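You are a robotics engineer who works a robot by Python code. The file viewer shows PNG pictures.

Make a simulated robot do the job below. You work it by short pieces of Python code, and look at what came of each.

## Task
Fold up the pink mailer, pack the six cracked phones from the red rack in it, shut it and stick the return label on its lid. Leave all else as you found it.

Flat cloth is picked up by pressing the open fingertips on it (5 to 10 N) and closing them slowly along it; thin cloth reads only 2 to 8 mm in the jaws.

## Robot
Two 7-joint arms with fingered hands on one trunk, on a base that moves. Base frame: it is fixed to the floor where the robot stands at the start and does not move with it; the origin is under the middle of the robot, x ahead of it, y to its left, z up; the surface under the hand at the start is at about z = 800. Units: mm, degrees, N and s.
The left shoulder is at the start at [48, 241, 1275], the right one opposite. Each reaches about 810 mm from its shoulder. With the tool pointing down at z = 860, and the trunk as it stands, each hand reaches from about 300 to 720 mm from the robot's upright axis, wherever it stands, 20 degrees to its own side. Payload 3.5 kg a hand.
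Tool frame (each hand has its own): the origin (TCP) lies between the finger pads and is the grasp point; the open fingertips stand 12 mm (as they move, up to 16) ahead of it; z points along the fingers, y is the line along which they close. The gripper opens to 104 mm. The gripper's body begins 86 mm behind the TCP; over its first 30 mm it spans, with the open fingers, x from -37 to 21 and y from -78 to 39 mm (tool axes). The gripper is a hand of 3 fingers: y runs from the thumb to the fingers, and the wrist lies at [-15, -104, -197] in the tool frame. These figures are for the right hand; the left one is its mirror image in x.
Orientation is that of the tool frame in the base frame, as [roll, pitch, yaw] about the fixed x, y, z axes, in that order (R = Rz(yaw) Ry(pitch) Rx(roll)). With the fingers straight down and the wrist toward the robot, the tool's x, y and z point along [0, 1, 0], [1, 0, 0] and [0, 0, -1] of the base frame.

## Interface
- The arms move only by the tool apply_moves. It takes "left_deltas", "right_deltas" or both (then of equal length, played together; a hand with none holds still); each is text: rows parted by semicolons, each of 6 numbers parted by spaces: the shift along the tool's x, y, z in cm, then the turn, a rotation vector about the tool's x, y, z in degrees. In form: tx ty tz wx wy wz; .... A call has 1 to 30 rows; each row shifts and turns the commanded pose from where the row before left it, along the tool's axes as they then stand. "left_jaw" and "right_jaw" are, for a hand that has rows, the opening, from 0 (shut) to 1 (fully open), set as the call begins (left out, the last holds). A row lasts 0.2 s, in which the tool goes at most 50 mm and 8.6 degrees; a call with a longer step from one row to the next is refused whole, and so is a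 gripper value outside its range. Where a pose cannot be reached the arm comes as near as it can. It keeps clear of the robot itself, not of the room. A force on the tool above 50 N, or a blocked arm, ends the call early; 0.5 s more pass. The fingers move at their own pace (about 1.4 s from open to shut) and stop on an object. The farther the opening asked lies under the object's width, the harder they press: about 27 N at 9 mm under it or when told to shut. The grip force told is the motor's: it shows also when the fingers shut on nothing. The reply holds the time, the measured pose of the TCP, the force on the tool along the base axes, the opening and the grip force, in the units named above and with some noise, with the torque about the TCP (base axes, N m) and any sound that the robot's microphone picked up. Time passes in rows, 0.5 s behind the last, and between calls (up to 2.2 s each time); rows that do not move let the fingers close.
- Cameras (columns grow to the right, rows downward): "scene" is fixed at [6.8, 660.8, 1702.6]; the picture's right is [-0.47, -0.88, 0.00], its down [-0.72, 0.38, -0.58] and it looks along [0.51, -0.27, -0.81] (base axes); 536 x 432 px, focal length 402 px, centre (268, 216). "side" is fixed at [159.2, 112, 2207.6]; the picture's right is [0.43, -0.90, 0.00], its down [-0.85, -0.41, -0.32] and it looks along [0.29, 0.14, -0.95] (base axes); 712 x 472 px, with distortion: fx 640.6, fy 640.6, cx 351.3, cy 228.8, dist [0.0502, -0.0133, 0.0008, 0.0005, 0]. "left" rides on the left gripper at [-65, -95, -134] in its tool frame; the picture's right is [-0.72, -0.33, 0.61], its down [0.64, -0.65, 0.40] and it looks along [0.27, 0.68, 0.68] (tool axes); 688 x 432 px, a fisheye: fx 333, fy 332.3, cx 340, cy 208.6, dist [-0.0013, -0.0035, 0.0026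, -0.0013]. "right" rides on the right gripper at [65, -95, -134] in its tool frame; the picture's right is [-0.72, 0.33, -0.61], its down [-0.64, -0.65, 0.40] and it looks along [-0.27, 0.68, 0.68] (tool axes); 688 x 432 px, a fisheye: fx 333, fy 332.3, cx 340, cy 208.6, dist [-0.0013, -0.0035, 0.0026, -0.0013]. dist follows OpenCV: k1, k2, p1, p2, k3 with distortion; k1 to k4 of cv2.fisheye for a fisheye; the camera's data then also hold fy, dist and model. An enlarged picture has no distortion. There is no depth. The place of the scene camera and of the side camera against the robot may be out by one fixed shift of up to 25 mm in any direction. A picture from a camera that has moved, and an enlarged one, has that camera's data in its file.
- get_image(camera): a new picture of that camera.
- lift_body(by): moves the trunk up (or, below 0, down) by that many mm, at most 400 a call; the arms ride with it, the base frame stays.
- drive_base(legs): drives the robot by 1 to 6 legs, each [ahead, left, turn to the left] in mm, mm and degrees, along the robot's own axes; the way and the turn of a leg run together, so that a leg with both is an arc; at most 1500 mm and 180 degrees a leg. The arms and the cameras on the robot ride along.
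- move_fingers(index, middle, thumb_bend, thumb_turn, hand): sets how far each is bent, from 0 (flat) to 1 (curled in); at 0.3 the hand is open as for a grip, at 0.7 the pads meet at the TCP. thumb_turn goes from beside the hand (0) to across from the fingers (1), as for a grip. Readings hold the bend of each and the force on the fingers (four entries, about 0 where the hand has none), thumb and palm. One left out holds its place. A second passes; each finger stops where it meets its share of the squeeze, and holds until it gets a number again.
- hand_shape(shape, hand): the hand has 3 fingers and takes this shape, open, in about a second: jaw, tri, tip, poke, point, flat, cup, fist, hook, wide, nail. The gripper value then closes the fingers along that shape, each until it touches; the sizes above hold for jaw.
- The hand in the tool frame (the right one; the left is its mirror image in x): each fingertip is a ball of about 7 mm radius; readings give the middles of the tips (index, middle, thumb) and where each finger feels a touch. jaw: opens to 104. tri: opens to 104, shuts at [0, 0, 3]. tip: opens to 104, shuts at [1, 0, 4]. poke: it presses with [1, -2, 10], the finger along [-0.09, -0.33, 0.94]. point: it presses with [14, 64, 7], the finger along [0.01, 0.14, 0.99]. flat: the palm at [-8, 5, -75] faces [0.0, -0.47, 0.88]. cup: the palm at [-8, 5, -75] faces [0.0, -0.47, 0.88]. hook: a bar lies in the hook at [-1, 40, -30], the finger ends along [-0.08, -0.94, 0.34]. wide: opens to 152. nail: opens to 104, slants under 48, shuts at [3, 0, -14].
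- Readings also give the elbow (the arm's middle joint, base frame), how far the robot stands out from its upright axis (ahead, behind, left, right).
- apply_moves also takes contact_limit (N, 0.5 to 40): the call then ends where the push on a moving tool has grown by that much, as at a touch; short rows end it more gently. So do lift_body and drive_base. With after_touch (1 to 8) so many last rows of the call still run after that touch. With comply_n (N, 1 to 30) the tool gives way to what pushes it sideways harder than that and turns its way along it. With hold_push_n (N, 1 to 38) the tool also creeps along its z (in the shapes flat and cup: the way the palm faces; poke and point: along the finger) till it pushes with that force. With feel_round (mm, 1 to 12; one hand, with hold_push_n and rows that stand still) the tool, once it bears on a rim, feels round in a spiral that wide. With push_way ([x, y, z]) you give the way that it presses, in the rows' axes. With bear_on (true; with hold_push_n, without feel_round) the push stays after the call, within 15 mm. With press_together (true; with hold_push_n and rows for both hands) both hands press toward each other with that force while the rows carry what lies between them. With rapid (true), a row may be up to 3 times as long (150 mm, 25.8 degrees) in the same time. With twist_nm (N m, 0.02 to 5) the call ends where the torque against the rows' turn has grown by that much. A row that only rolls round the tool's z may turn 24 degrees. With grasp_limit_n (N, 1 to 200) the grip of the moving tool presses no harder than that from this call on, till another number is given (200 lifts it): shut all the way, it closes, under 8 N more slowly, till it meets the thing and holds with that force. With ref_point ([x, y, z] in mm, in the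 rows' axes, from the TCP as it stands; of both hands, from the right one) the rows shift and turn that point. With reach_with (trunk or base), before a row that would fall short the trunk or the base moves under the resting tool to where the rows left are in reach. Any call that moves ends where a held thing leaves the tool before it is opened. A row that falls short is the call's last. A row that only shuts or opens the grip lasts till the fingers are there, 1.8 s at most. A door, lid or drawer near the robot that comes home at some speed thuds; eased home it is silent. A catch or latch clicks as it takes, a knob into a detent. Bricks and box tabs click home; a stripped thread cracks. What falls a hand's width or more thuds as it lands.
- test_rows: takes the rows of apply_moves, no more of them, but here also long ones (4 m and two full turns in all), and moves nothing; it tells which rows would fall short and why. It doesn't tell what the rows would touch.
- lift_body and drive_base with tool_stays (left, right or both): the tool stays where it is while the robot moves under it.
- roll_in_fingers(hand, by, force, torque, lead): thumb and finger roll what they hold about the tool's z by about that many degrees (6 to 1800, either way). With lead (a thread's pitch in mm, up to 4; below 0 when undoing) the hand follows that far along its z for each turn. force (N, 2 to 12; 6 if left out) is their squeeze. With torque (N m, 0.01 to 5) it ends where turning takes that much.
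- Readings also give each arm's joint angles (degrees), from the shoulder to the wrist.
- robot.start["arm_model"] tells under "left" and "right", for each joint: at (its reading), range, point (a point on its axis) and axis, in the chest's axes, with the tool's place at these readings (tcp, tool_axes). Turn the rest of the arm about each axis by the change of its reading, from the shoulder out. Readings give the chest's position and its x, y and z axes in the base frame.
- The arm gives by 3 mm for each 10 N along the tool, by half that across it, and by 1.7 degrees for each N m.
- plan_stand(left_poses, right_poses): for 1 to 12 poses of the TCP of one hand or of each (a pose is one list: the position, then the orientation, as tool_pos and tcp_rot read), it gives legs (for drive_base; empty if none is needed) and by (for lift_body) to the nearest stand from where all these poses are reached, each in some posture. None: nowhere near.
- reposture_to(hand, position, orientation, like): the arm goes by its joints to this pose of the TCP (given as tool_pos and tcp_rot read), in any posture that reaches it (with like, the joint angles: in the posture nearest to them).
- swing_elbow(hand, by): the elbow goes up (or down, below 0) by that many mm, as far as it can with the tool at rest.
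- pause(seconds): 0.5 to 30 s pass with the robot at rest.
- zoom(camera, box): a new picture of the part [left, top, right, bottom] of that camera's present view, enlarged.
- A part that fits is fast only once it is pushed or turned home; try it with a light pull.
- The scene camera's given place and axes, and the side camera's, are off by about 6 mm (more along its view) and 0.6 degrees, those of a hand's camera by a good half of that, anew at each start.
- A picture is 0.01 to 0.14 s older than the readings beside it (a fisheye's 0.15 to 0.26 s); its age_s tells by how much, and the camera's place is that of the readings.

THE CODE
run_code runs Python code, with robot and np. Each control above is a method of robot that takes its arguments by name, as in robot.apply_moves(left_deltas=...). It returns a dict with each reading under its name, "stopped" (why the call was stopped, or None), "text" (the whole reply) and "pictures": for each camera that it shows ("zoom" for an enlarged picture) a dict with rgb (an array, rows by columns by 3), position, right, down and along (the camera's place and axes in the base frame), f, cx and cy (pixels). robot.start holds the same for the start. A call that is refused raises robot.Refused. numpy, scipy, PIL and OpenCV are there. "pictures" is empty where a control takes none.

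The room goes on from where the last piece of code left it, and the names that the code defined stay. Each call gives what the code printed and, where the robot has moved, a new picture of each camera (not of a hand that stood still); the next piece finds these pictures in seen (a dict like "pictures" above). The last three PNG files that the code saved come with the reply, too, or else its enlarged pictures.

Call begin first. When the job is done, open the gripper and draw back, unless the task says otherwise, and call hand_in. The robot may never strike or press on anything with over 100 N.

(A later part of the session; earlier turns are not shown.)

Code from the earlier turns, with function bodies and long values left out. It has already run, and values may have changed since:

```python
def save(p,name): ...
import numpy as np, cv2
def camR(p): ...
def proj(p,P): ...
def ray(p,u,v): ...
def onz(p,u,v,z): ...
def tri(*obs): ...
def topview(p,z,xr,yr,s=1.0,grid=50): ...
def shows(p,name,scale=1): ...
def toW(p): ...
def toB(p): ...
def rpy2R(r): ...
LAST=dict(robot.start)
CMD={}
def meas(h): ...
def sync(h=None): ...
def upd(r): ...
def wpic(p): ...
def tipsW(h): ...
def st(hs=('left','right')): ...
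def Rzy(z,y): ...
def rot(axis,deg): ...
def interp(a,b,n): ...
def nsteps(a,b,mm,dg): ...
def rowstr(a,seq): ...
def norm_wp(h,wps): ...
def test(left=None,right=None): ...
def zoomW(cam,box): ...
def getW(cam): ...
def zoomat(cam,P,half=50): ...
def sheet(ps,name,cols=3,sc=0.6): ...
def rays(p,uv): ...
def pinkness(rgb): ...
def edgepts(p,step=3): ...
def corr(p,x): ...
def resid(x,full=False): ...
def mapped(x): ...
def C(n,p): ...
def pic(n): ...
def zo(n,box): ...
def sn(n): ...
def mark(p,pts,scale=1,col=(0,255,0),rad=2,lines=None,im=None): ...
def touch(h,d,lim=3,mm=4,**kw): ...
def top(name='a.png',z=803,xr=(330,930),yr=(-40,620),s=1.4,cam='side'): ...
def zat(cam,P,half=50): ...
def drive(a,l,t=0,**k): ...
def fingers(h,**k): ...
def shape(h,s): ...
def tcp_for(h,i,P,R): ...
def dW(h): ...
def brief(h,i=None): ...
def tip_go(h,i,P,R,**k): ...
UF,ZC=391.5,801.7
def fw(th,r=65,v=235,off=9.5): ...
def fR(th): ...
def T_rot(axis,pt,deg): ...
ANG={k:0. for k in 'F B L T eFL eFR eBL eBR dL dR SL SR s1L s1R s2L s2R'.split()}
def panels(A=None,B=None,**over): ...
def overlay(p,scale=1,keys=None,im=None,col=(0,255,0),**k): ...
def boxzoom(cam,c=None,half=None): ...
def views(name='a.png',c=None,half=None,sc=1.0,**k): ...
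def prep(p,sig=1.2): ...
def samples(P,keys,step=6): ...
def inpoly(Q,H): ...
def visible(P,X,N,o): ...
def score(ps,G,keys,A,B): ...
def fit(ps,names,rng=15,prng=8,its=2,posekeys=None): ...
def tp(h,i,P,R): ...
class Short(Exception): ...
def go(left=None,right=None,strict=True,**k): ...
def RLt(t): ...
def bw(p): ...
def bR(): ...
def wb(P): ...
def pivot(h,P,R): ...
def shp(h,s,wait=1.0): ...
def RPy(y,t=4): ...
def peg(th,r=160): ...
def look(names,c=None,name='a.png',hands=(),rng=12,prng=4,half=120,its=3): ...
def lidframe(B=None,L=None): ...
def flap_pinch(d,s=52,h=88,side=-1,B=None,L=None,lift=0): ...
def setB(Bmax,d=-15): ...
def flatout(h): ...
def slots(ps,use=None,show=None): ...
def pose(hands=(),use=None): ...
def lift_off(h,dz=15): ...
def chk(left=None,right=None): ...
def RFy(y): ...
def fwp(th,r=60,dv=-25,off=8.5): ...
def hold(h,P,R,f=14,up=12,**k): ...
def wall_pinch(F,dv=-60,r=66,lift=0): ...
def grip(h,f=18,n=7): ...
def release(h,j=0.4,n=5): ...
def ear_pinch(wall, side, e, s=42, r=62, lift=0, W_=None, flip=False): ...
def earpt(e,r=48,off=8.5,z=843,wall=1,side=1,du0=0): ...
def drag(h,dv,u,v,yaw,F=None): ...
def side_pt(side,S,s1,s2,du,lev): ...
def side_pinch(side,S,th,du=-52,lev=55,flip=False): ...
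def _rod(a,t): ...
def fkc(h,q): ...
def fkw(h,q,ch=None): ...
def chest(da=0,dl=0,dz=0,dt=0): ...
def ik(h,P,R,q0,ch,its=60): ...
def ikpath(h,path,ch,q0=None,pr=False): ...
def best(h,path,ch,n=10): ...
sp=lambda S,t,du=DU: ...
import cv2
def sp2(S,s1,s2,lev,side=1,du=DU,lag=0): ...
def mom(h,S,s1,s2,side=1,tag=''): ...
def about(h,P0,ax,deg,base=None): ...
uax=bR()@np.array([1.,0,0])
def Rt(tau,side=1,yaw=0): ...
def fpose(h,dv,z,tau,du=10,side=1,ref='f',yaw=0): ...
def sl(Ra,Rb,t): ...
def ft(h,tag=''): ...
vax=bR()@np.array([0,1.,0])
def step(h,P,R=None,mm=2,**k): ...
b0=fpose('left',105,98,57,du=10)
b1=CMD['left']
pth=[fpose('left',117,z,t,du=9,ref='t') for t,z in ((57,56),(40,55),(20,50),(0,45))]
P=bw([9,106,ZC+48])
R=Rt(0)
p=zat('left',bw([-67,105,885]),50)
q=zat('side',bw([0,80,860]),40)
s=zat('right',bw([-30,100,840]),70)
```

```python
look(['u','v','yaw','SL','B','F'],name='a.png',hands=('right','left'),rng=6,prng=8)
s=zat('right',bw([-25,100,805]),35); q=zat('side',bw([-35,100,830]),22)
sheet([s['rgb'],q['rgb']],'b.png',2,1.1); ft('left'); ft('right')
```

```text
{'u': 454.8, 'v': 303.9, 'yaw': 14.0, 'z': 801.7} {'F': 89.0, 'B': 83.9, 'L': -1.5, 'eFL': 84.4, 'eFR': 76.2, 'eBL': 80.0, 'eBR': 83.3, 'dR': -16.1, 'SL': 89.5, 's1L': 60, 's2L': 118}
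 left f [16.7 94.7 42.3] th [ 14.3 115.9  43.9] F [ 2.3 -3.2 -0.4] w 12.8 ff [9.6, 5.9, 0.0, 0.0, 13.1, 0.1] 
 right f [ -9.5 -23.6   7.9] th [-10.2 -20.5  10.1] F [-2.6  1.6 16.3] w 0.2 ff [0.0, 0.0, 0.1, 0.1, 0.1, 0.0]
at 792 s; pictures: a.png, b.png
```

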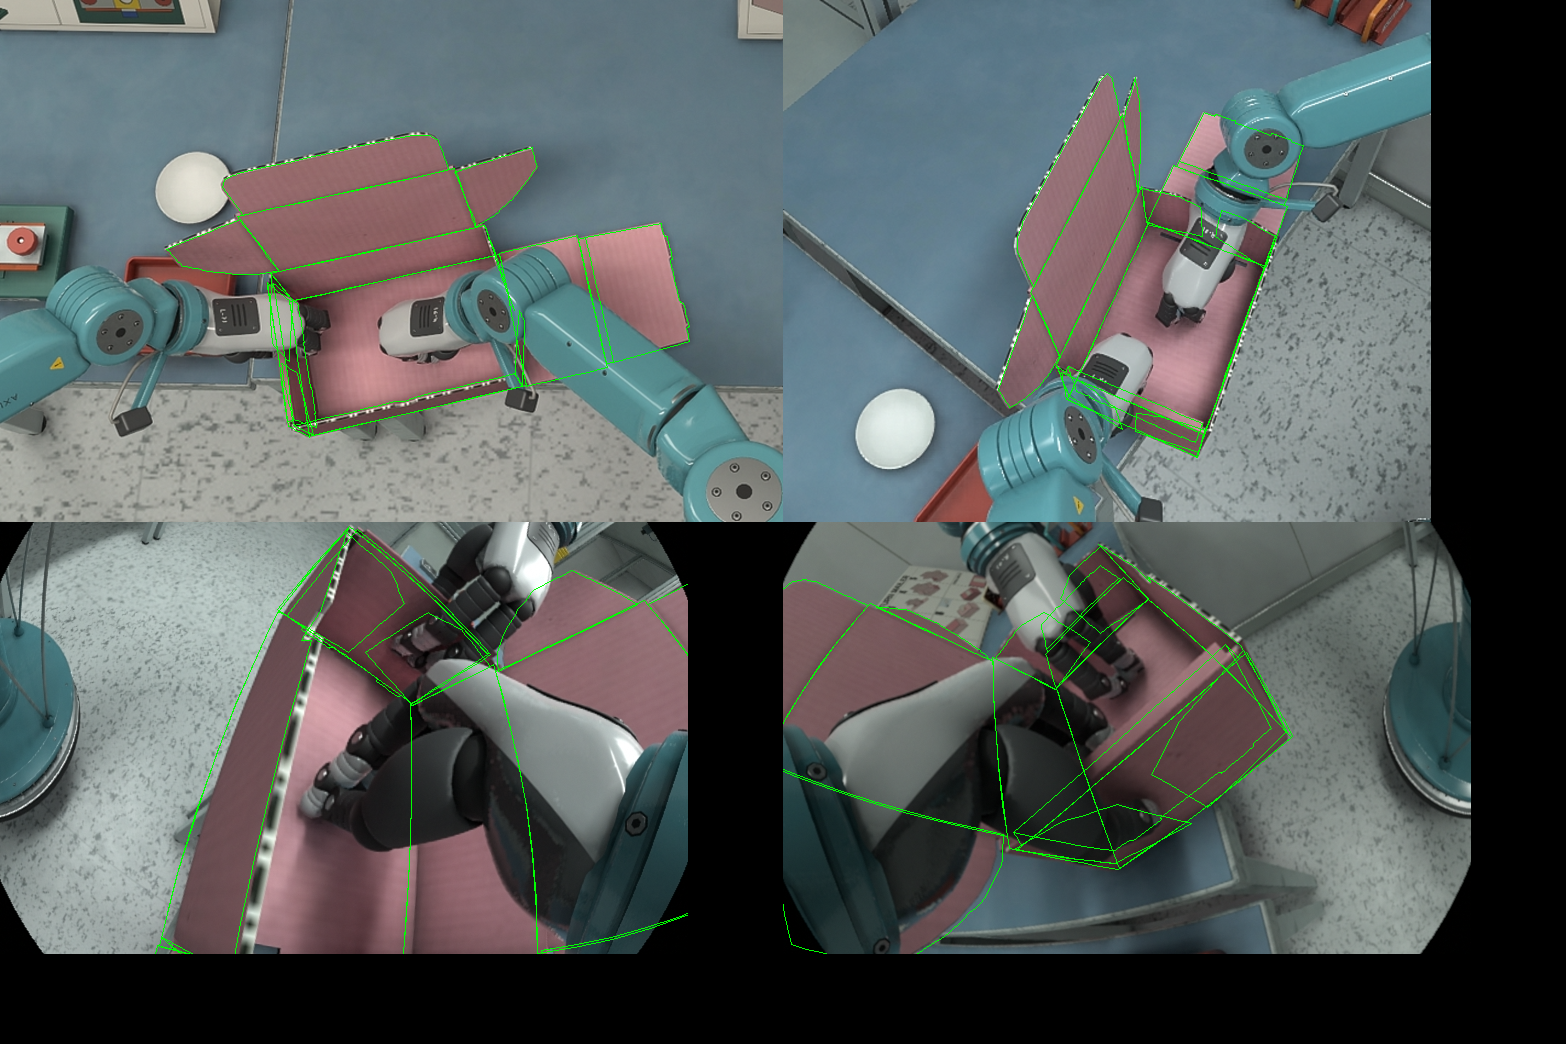

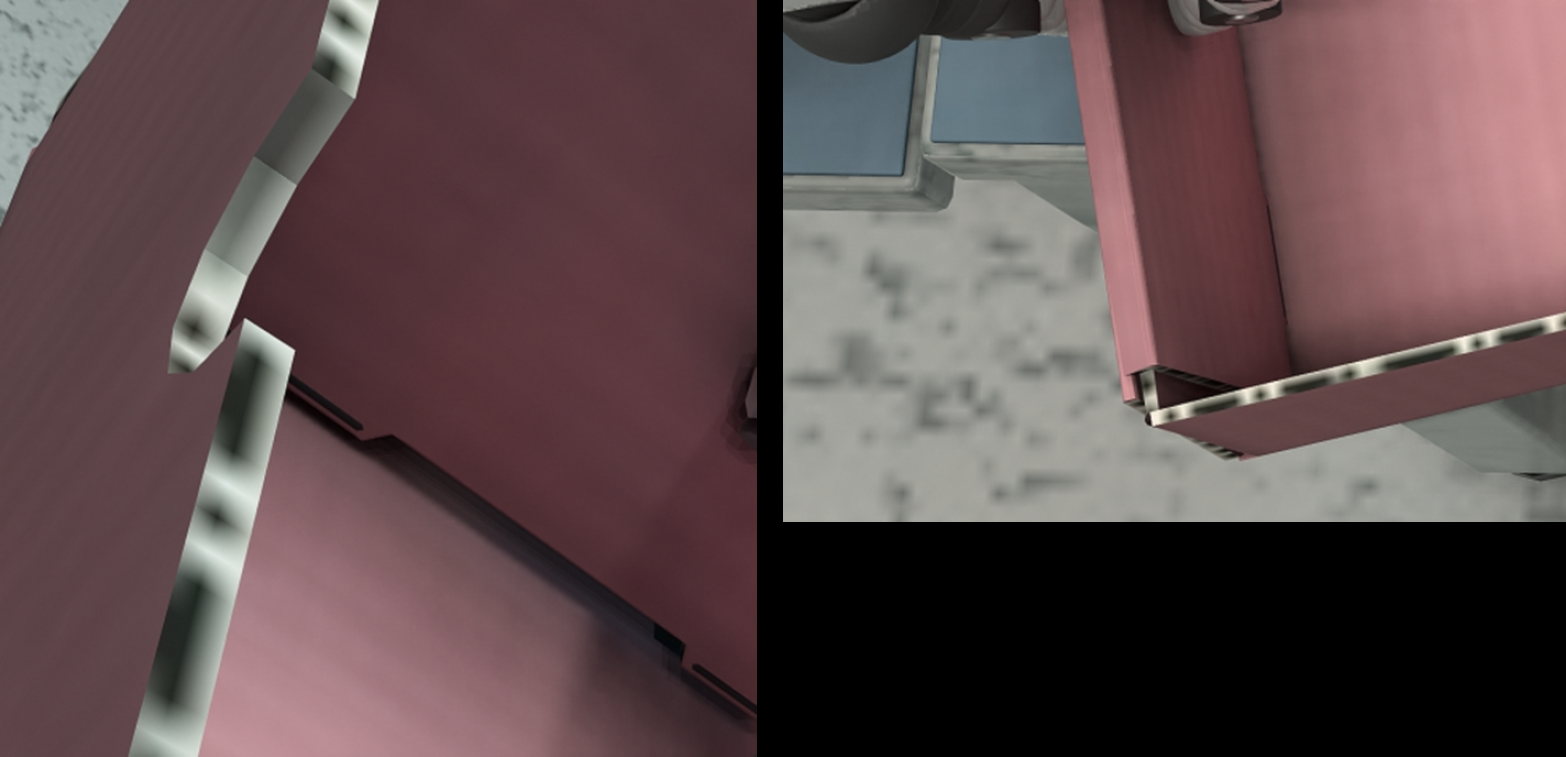

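```python
sync('left')
r=go(left=CMD['left'],left_jaw=0.0,grasp_limit_n=200,hold=6,auto=False); ft('left')
b1=CMD['left']
for dz in (3,6,9,12):
    r=go(left=(b1[0]-[0,0,dz],b1[1]),mm=1.5,hold=2,auto=False); ft('left',dz)
    if LAST['stopped'] or np.linalg.norm(LAST['left_force'])>32: break
s=zat('right',bw([-25,100,805]),35); q=zat('side',bw([-35,100,830]),22)
sheet([s['rgb'],q['rgb']],'b.png',2,1.1)
```

```text
left f [16.6 95.  42.5] th [ 13.8 116.4  44.9] F [ 2.4 -2.3 -0.1] w 11.1 ff [14.3, 7.8, 0.0, 0.0, 20.2, 0.1] 
3 left f [15.8 95.6 43.5] th [ 13.2 116.7  45. ] F [1.5 0.3 2.6] w 11.3 ff [14.8, 8.0, 0.0, 0.1, 22.7, 0.0] 
dev left [-2.63 -0.44  6.  ]
6 left f [16.9 96.7 43.9] th [ 11.9 116.3  43.4] F [-1.6  0.4  6.6] w 11.6 ff [16.8, 8.7, 0.0, 0.1, 25.2, 0.0] 
dev left [-1.45 -0.98  7.1 ]
9 left f [17.  96.1 41.9] th [ 12.9 115.5  41.5] F [-2.9  3.7 13.9] w 11.7 ff [14.5, 8.7, 0.1, 0.1, 26.3, 0.1] 
dev left [-0.71 -0.33 10.  ]
12 left f [17.2 96.7 42.2] th [ 13.5 115.9  42.8] F [-4.3  5.6 18.6] w 12.0 ff [15.5, 7.8, 0.1, 0.0, 29.2, 0.0]
at 797 s; pictures: scene, side, b.png
```

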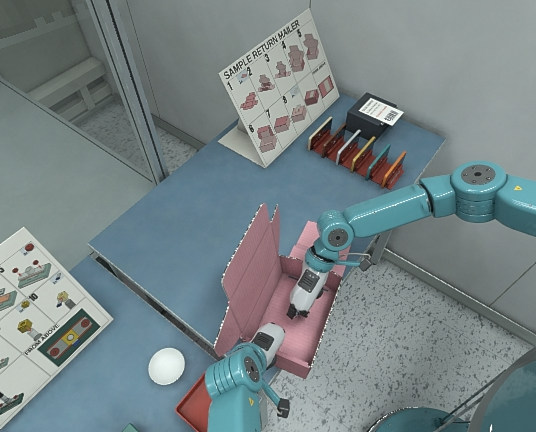

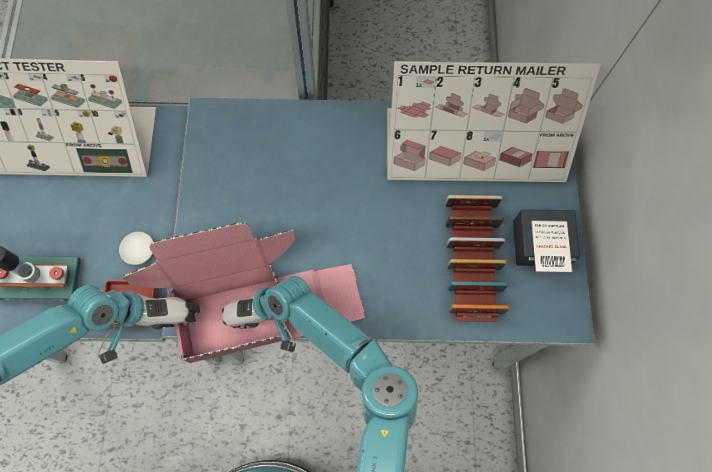

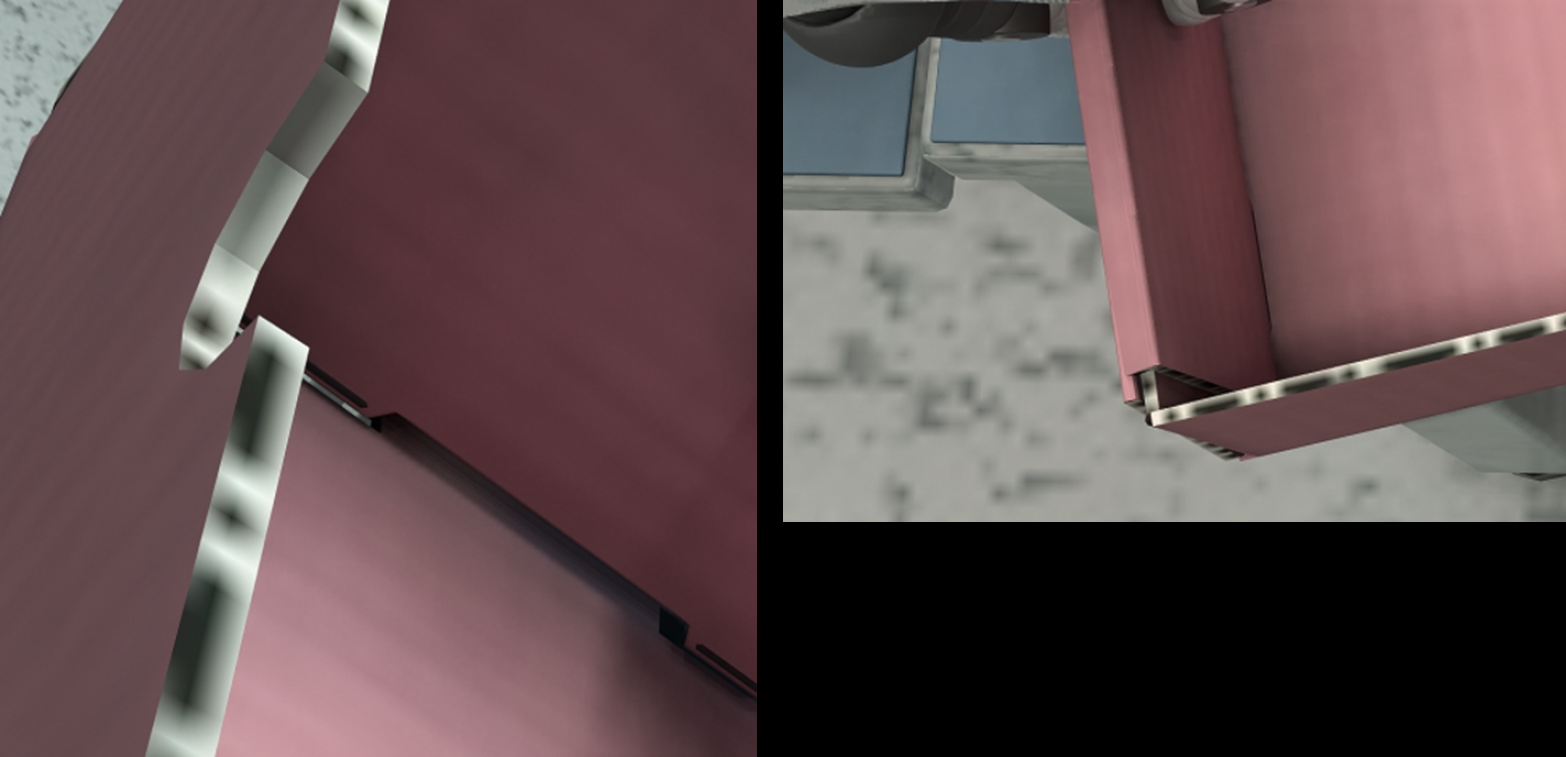

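```python
print(LAST['left_joint angles'])
Pm=bw([15,106,ZC+42]); b1=CMD['left']; b1=(b1[0]+[0,0,3]+1.5*vax+1.0*uax,b1[1])
pth=[(b1[0],rot(uax,d)@b1[1]) for d in (5,10,15,20)]
chk(left=pth)
for P,R in pth:
    r=go(left=(P,R),dg=2,hold=3,auto=False); ft('left')
    if LAST['stopped'] or np.linalg.norm(LAST['left_force'])>32: break
s=zat('right',bw([-25,100,805]),35); q=zat('side',bw([-35,100,830]),22)
sheet([s['rgb'],q['rgb']],'b.png',2,1.1)
```

```text
[90.1, 37.6, -108.8, 83.6, -63.4, 35.9, 131.4]
dev left [-1.24 -1.63  7.3 ]
 left f [17.4 97.2 41.6] th [ 14.1 114.8  42.3] F [-4.  -0.1 11.9] w 11.8 ff [16.4, 7.8, 0.0, 0.1, 24.3, 0.1] 
dev left [-1.4  -1.99  7.3 ]
 left f [17.1 97.1 41. ] th [ 13.4 116.   43.6] F [-1.8 -0.7 12. ] w 11.7 ff [16.7, 7.8, 0.0, 0.0, 24.1, 0.1] 
dev left [-2.09 -2.77  7.7 ]
 left f [16.7 96.7 40.1] th [ 12.1 114.9  44.3] F [-2.1 -1.2 13.7] w 11.2 ff [17.4, 8.3, 0.0, 0.0, 25.1, 0.0] 
dev left [ 0.37 -2.92  8.3 ]
 left f [17.3 97.1 39.2] th [ 14.7 115.2  46. ] F [-2.3 -2.2 10.3] w 10.6 ff [19.9, 8.7, 0.0, 0.0, 26.4, 0.0]
at 803 s; pictures: scene, left, side, b.png
```

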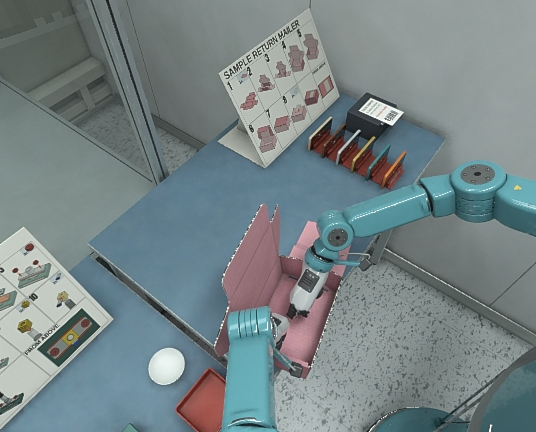

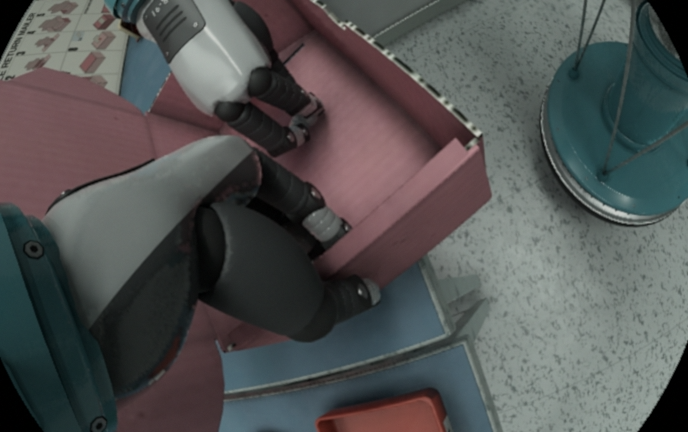

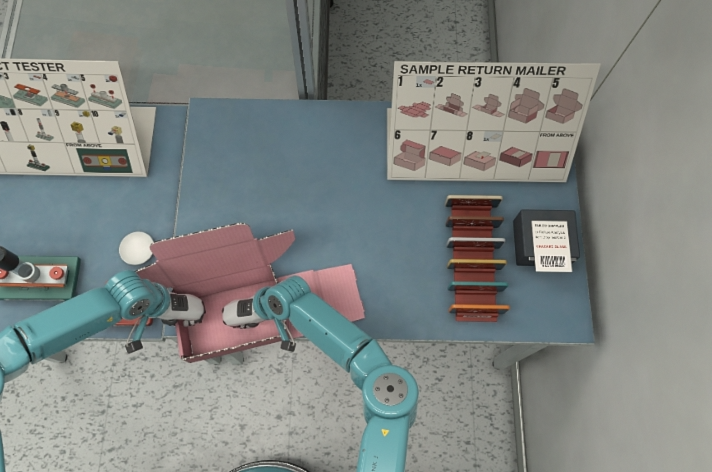

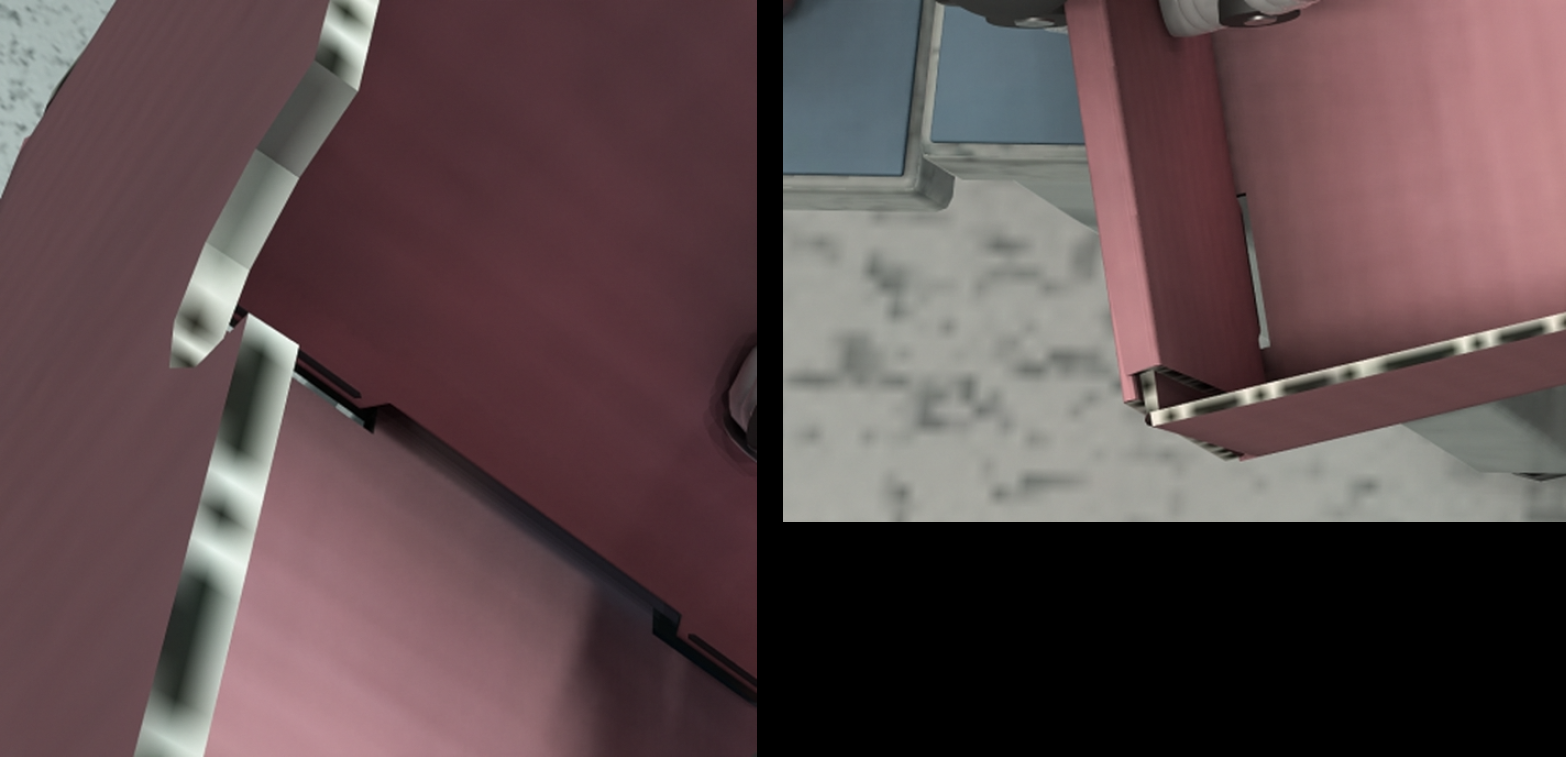

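```python
go(left=(bw([16,106,ZC+46]),Rt(0)),dg=3,mm=3,hold=2,auto=False,quiet=True); ft('left')
step('left',bw([16,105,ZC+46]),Rt(0),left_jaw=0.17); ft('left')
step('left',bw([-27,105,ZC+42]),Rt(0),mm=6); ft('left')
go(left=(bw([-27,106,ZC+42]),Rt(0)),left_jaw=0.0,grasp_limit_n=16,hold=7,auto=False); ft('left')
Rr=bR()@Rzy([0,0,-1],[0,1,0])
pr=[(bw([0,-25,930]),Rr),(bw([36,40,930]),Rr),(bw([36,95,915]),Rr),(bw([36,95,885]),Rr)]
for da,dl in ((0,0),(0,50),(20,50)): print(ikpath('right',pr,chest(da,dl))[:2], ikpath('left',[CMD['left']],chest(da,dl))[:2])
test(right=pr)
```

```text
left f [17.6 96.4 42.3] th [ 14.2 114.2  44.5] F [1.1 3.6 0.3] w 8.8 ff [12.4, 6.1, 0.0, 0.0, 21.7, 0.0] 
 left f [17.5 89.2 44.5] th [ 13.6 120.9  46.2] F [-0.5 -1.   0.6] w 20.4 ff [0.0, 0.9, 0.0, 0.0, 0.0, 0.1] 
 left f [-24.6  88.7  41.1] th [-27.6 118.8  41.1] F [-0.3 -0.3 -0.3] w 16.9 ff [0.1, 0.8, 0.0, 0.1, 0.5, 0.0] 
 left f [-25.5  96.3  38. ] th [-27.7 115.7  39.5] F [ 0.6  3.9 -0.2] w 11.7 ff [5.8, 2.3, 0.0, 0.1, 12.4, 0.1] 
(np.float64(13.486808449819057), np.float64(7.090451078864913)) (np.float64(0.04788982565710198), np.float64(23.004951368537093))
(np.float64(0.04470727200167496), np.float64(16.516231630609646)) (np.float64(0.05552535391961269), np.float64(16.803209113967796))
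(np.float64(0.01839735811698415), np.float64(22.173487052763868)) (np.float64(0.05070556159303468), np.float64(17.177590307622808))
right hand would fall short: row 3, 4 (row 3: the arm is stretched; short by 19.0 mm and 0.0 degrees; the last pose is in reach with the trunk moved by -150.0 mm; with reach_with the robot looks for a place from which the rows are in reach)
right fingertips at the last pose, as now bent (base frame): [[252.0, 557.0, 872.0], [263.0, 571.0, 872.0], [255.0, 566.0, 874.0]]
at 810 s; pictures: scene, left, side
```

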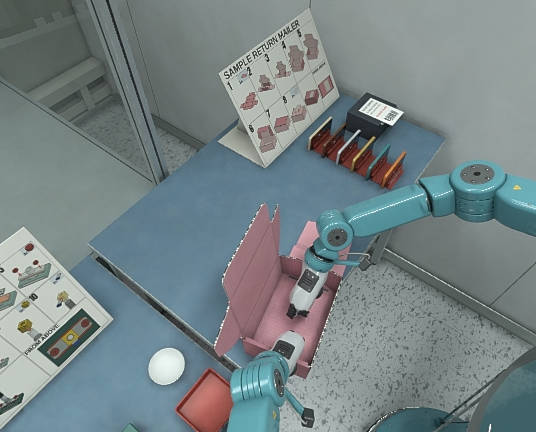

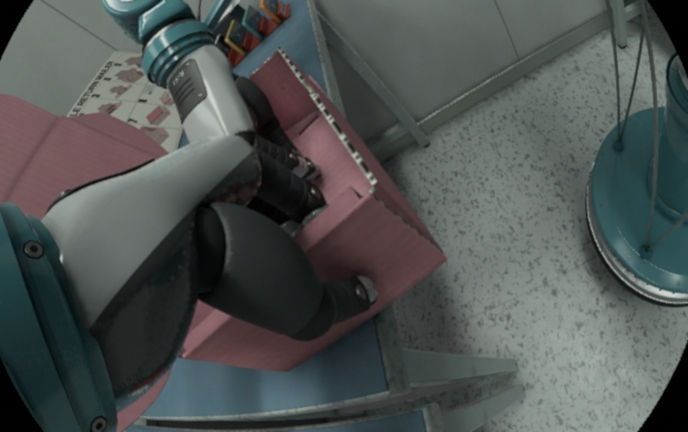

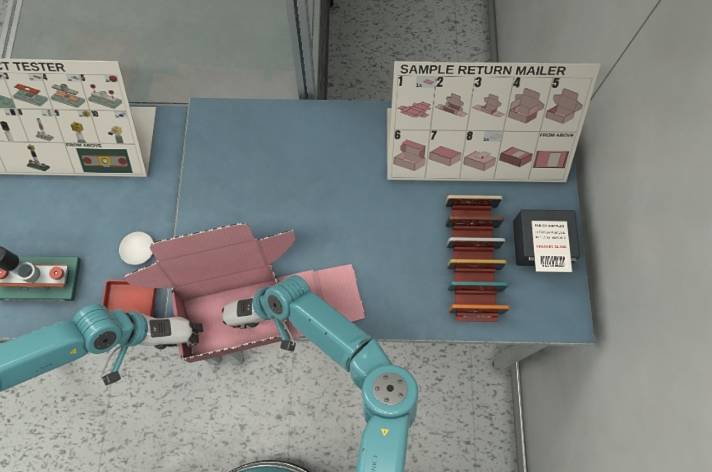

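```python
lift_off('right',30)
drive(20,50,tool_stays='both'); sync(); ft('left')
look(['u','v','yaw','SL'],name=None,hands=('right','left'),rng=4,prng=5)
Rr=bR()@Rzy([0,0,-1],[0,1,0])
pr=[(bw([5,-25,925]),Rr),(bw([40,20,925]),Rr),(bw([40,95,915]),Rr)]
chk(right=pr+[(bw([40,95,885]),Rr)])
go(right=pr,mm=15,hold=2); go(right=pr[-1],hold=2); ft('right'); ft('left')
s=zat('right',bw([0,100,880]),70); q=zat('side',bw([0,100,880]),40); l=zat('left',bw([0,100,880]),90)
sheet([np.array(overlay(x,0.8,keys=['SL','s1L','s2L'])) for x in (s,q,l)],'a.png',3,1)
```

```text
base [-58.1 328.9] -0.2 None
 left f [-23.8  93.3  39.3] th [-26.3 112.4  41.5] F [0.5 0.4 0.2] w 12.2 ff [8.1, 4.3, 0.1, 0.0, 12.6, 0.1] 
{'u': 460.6, 'v': 301.8, 'yaw': 14.1, 'z': 801.7} {'F': 89.0, 'B': 83.9, 'L': -1.5, 'eFL': 84.4, 'eFR': 76.2, 'eBL': 80.0, 'eBR': 83.3, 'dR': -16.1, 'SL': 89.5, 's1L': 60, 's2L': 118}
 right f [ 42.3  96.6 109.2] th [ 41.3  98.9 111.5] F [ 0.2 -0.8 -0.1] w 0.2 ff [0.0, 0.1, 0.1, 0.0, 0.0, 0.0] 
 left f [-28.8  96.7  39.4] th [-31.2 115.8  41.6] F [ 0.1 -0.6 -0.1] w 12.2 ff [8.1, 4.4, 0.0, 0.1, 12.4, 0.1]
at 818 s; pictures: scene, right, side, a.png
```

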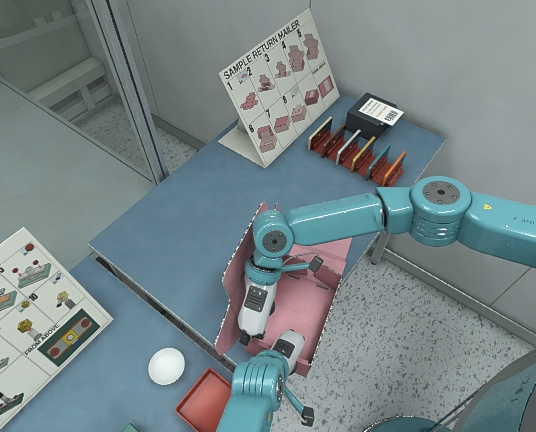

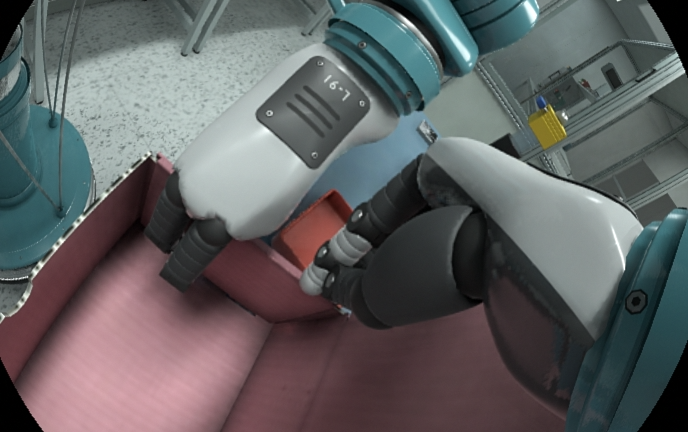

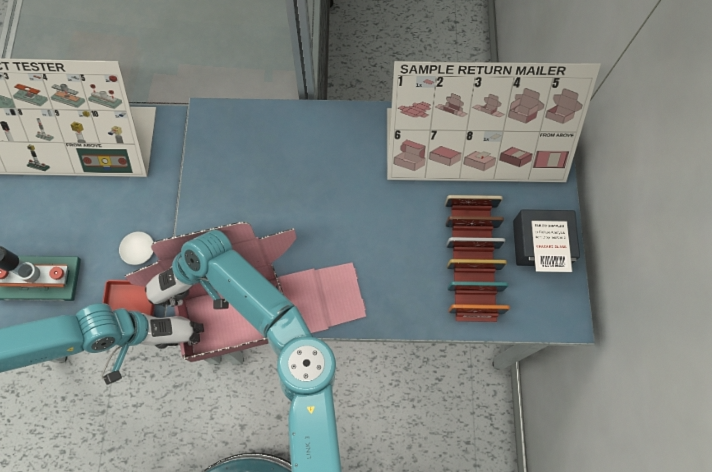

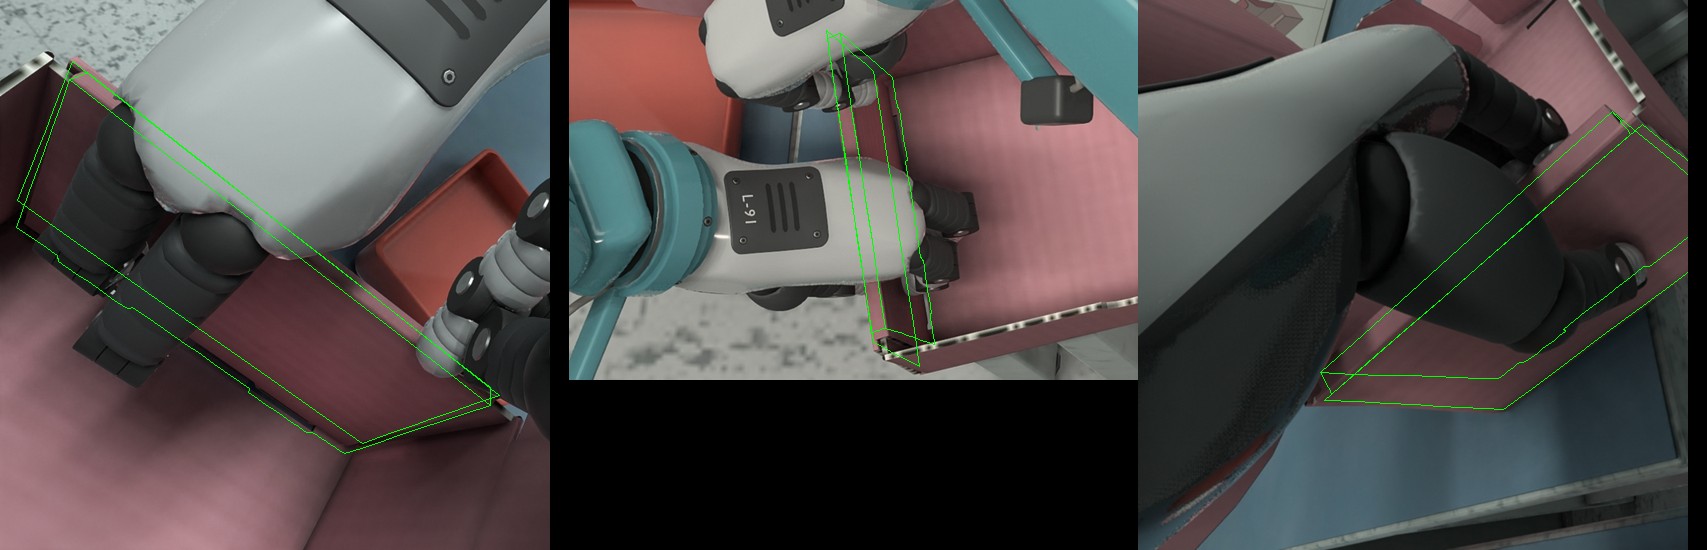

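```python
print(LAST['right_fingertips'])
go(right=fpose('right',-103,104,0,du=40,side=-1),hold=2) if False else None
T=np.array(LAST['right_fingertips']); c=T[:2].mean(0)
go(right=(bw([40,103,ZC+103])-Rr@c,Rr),mm=4,hold=2); ft('right')
touch('right',[0,0,-14],3,2); ft('right')
for f in (15,28,38):
    r=go(right=CMD['right'],hold=9,hold_push_n=f,push_way=[0,0,1],auto=False); ft('right',f); ft('left')
    if 'click' in r['text'] or LAST['stopped']: break
s=zat('right',bw([30,100,815]),45); q=zat('side',bw([-35,100,830]),22); l=zat('left',bw([-65,105,880]),40)
sheet([s['rgb'],q['rgb'],l['rgb']],'b.png',3,0.8)
```

```text
[[4.2, -1.3, 2.1], [-11.8, 3.6, 2.5], [-2.8, 3.5, 0.0]]
 right f [ 41.2 102.4 105.2] th [ 40.2 104.7 107.5] F [ 0.8  0.3 -0.7] w 0.2 ff [0.0, 0.0, 0.1, 0.0, 0.1, 0.0] 
>> stopped in row 7 (right hand): the force on the tool changed by as much as was asked
 right f [ 39.2 102.1  96.3] th [ 38.2 104.4  98.6] F [-0.4 -0.6  1.1] w 0.2 ff [0.0, 0.0, 0.0, 0.0, 0.0, 0.0] stopped in row 7 (right hand): the force on the tool changed by as much as was asked; the commanded pose now lies on the row's line, as far along as the tool got
15 right f [ 40.9 104.4  94.2] th [ 39.7 106.7  96.2] F [-1.1 -0.8 13.9] w 0.2 ff [0.1, 0.0, 0.1, 0.0, 0.1, 0.0] 
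 left f [-28.6  96.6  39.3] th [-31.5 115.9  41.9] F [2.2 0.4 0.4] w 10.7 ff [7.5, 4.3, 0.0, 0.0, 11.9, 0.0] 
28 right f [ 40.3 101.9  92.2] th [ 40.3 104.   93.6] F [-2.6 -2.8 29.5] w 0.2 ff [0.0, 0.0, 0.0, 0.1, 0.1, 0.0] 
 left f [-28.7  97.7  38.8] th [-31.7 117.1  41.4] F [3.5 0.5 0.1] w 10.1 ff [7.3, 4.2, 0.0, 0.0, 11.8, 0.0] 
38 right f [ 40.  105.5  93.4] th [ 39.5 107.5  94.5] F [-5.2 -3.4 37.8] w 0.2 ff [0.0, 69.3, 0.0, 0.0, 0.0, 0.0] 
 left f [-28.2  98.6  39. ] th [-30.6 118.2  39.6] F [ 4.5  1.  -1. ] w 9.4 ff [7.5, 3.9, 0.2, 0.0, 12.2, 0.0]
at 828 s; pictures: scene, right, side, b.png
```

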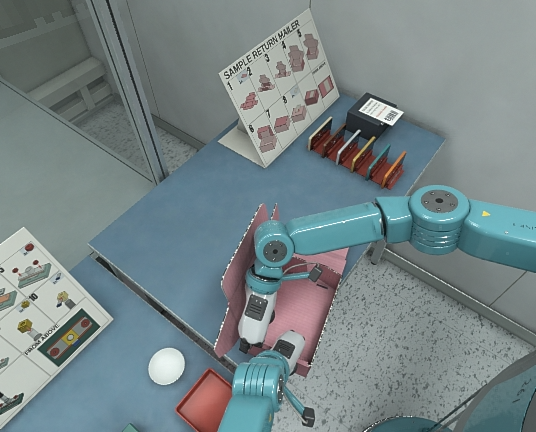

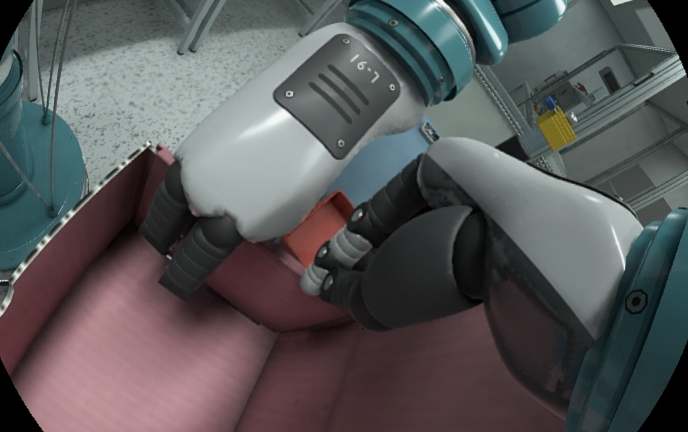

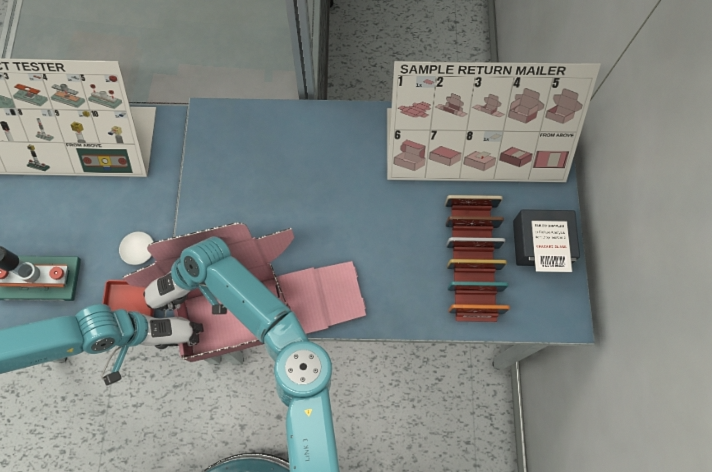

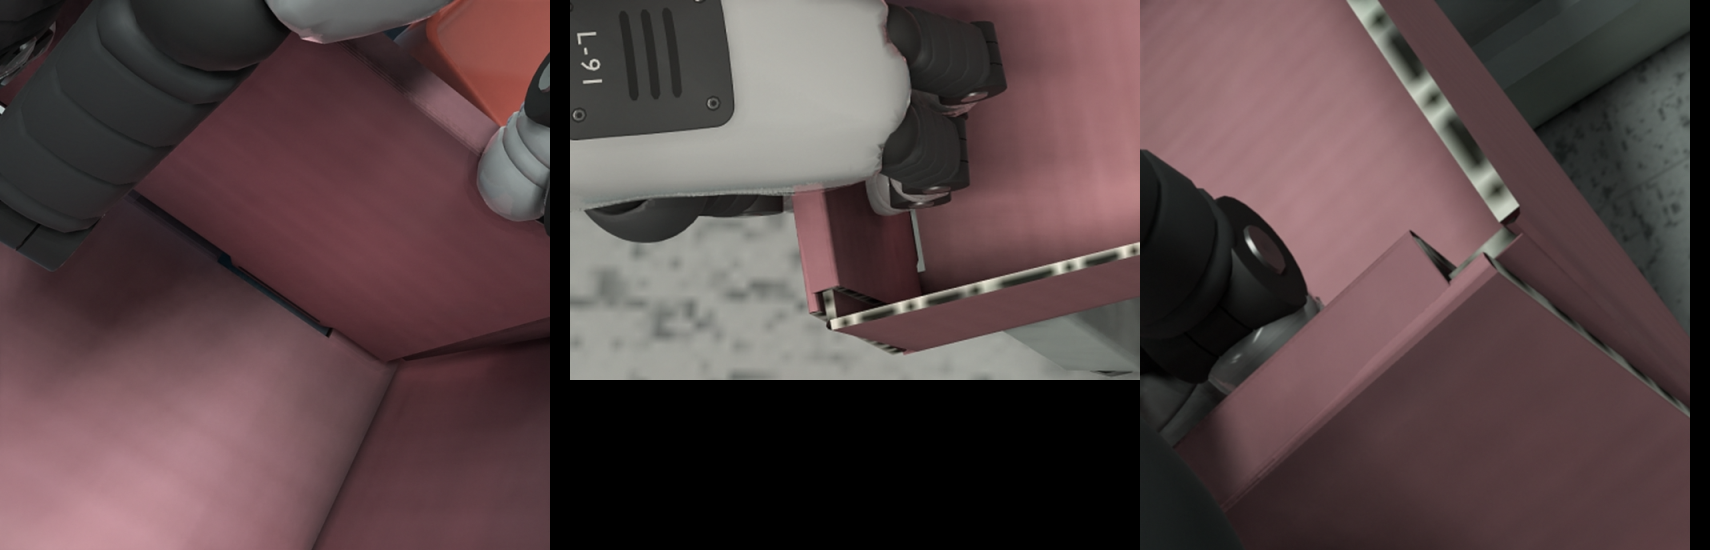

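```python
l=zat('left',bw([-65,105,880]),30); s=zat('right',bw([30,100,805]),30)
go(right=CMD['right'],hold=8,hold_push_n=22,push_way=[0,0,1],auto=False); ft('right'); print(LAST['right_fingertips'],[k for k in LAST if 'touch' in k or 'sound' in k])
def solid(p,s1,s2,S=90,side=1,du=-67,col=(0,255,0)):
    im=np.ascontiguousarray(p['rgb']).copy()
    a=np.radians([S,S+s1,S+s1+s2]); H=np.array([110,ZC]); 
    for L,t,d in zip((83,8,80),a,(np.sign(du)*71,du,du)):
        e=np.array([np.cos(t),np.sin(t)]); n=np.array([-e[1],e[0]])*1.65
        q=[H+n,H+n+L*e,H-n+L*e,H-n]; pts=np.array([np.ravel(proj(p,bw([d,side*y,z])))[:2] for y,z in q])
        cv2.polylines(im,[np.int32(pts)],True,col,1); H=H+L*e
    return im
sheet([solid(l,a,180-a) for a in (60,75,90)]+[s['rgb']],'b.png',2,0.9)
```

```text
right f [ 41.3 101.1  92.5] th [ 40.6 104.2  94.1] F [-0.8 -1.4 21.1] w 0.2 ff [0.0, 0.0, 0.0, 0.0, 0.1, 0.1] 
[[5.7, -2.5, 2.0], [-11.4, 0.0, 1.8], [-2.2, 1.9, 0.3]] ['right_touch', 'left_touch']
at 830 s; pictures: scene, side, b.png
```

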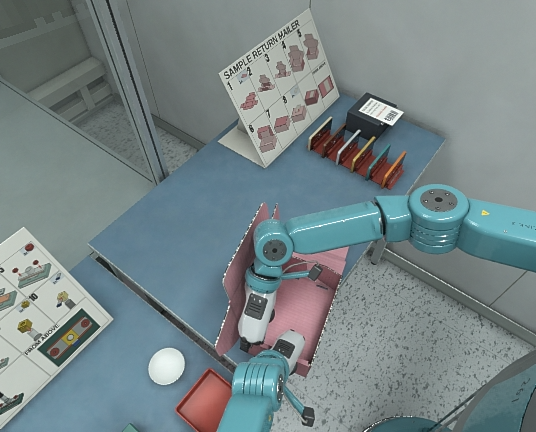

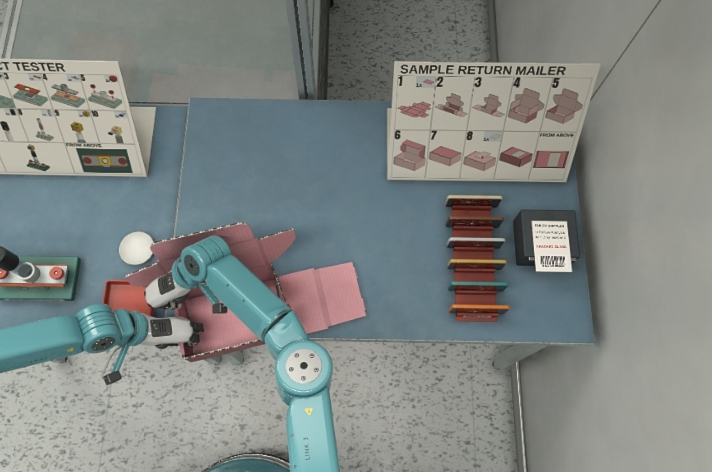

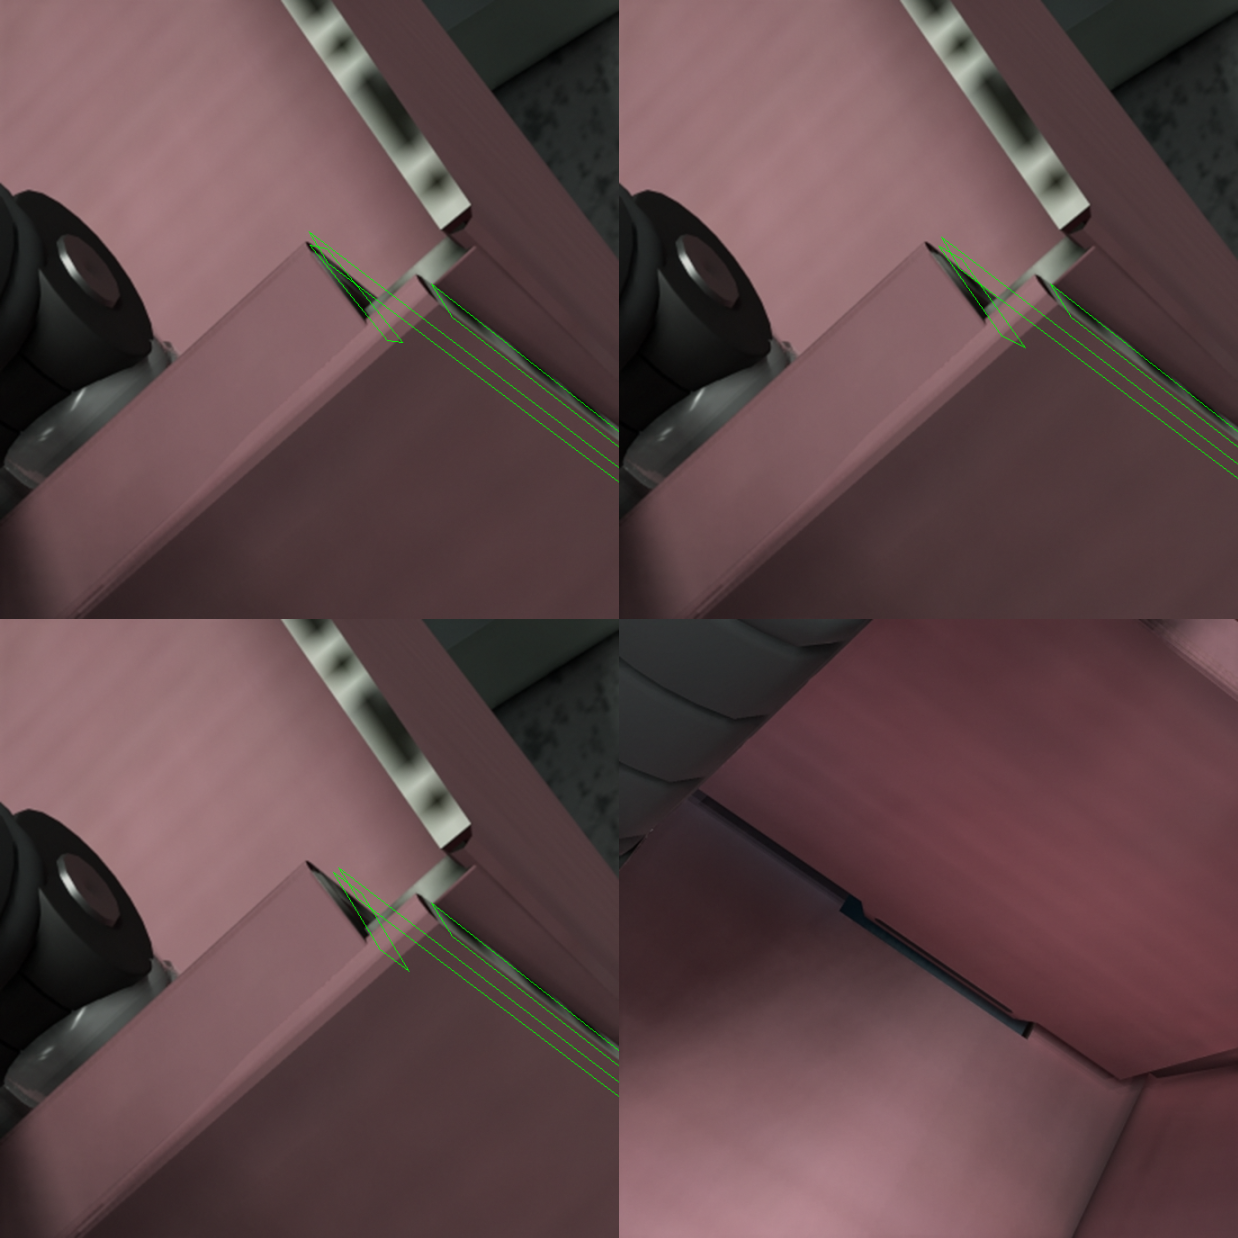

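```python
print(LAST['right_touch'],LAST['left_touch'])
r=go(right=CMD['right'],hold=6,hold_push_n=30,push_way=[0,0,1],bear_on=True,auto=False); ft('right')
for g in (8,4):
    r=go(left=CMD['left'],left_jaw=0.0,grasp_limit_n=g,hold=4,auto=False); ft('left',g)
s1_=zat('right',bw([30,100,805]),30)
r=go(left=CMD['left'],left_jaw=0.2,hold=6,auto=False); ft('left'); ft('right')
s=zat('right',bw([30,100,805]),30); q=zat('side',bw([-35,100,830]),22); l=zat('left',bw([-65,105,880]),30)
sheet([s1_['rgb'],s['rgb'],q['rgb'],solid(l,80,100)],'b.png',2,0.9)
```

```text
[None, [-8.2, 1.5, 5.0], None] [[-6.1, 8.4, 3.1], [10.6, 7.4, 3.8], [-0.8, -1.6, 1.5]]
 right f [ 41.3 102.4  92. ] th [ 40.9 104.7  94.1] F [-1.9 -2.2 29.5] w 0.2 ff [0.0, 0.0, 0.1, 0.1, 0.0, 0.0] 
8 left f [-29.6  97.9  38.6] th [-30.9 118.3  39.9] F [ 3.1  1.  -0.5] w 11.2 ff [3.4, 1.9, 0.0, 0.0, 6.0, 0.0] 
4 left f [-29.9  95.6  39.9] th [-32.5 117.5  42.2] F [ 1.6  0.9 -0.4] w 9.3 ff [1.4, 0.7, 0.0, 0.0, 2.5, 0.0] 
 left f [-30.2  91.3  39.4] th [-32.2 127.6  40.6] F [0.1 0.7 0.9] w 20.2 ff [0.0, 0.0, 0.0, 0.0, 0.0, 0.0] 
 right f [ 41.1 101.3  92. ] th [ 39.9 105.3  93.5] F [-1.1 -2.1 29. ] w 0.2 ff [0.0, 0.1, 0.1, 0.0, 0.0, 0.1]
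at 837 s; pictures: scene, left, side, b.png
```

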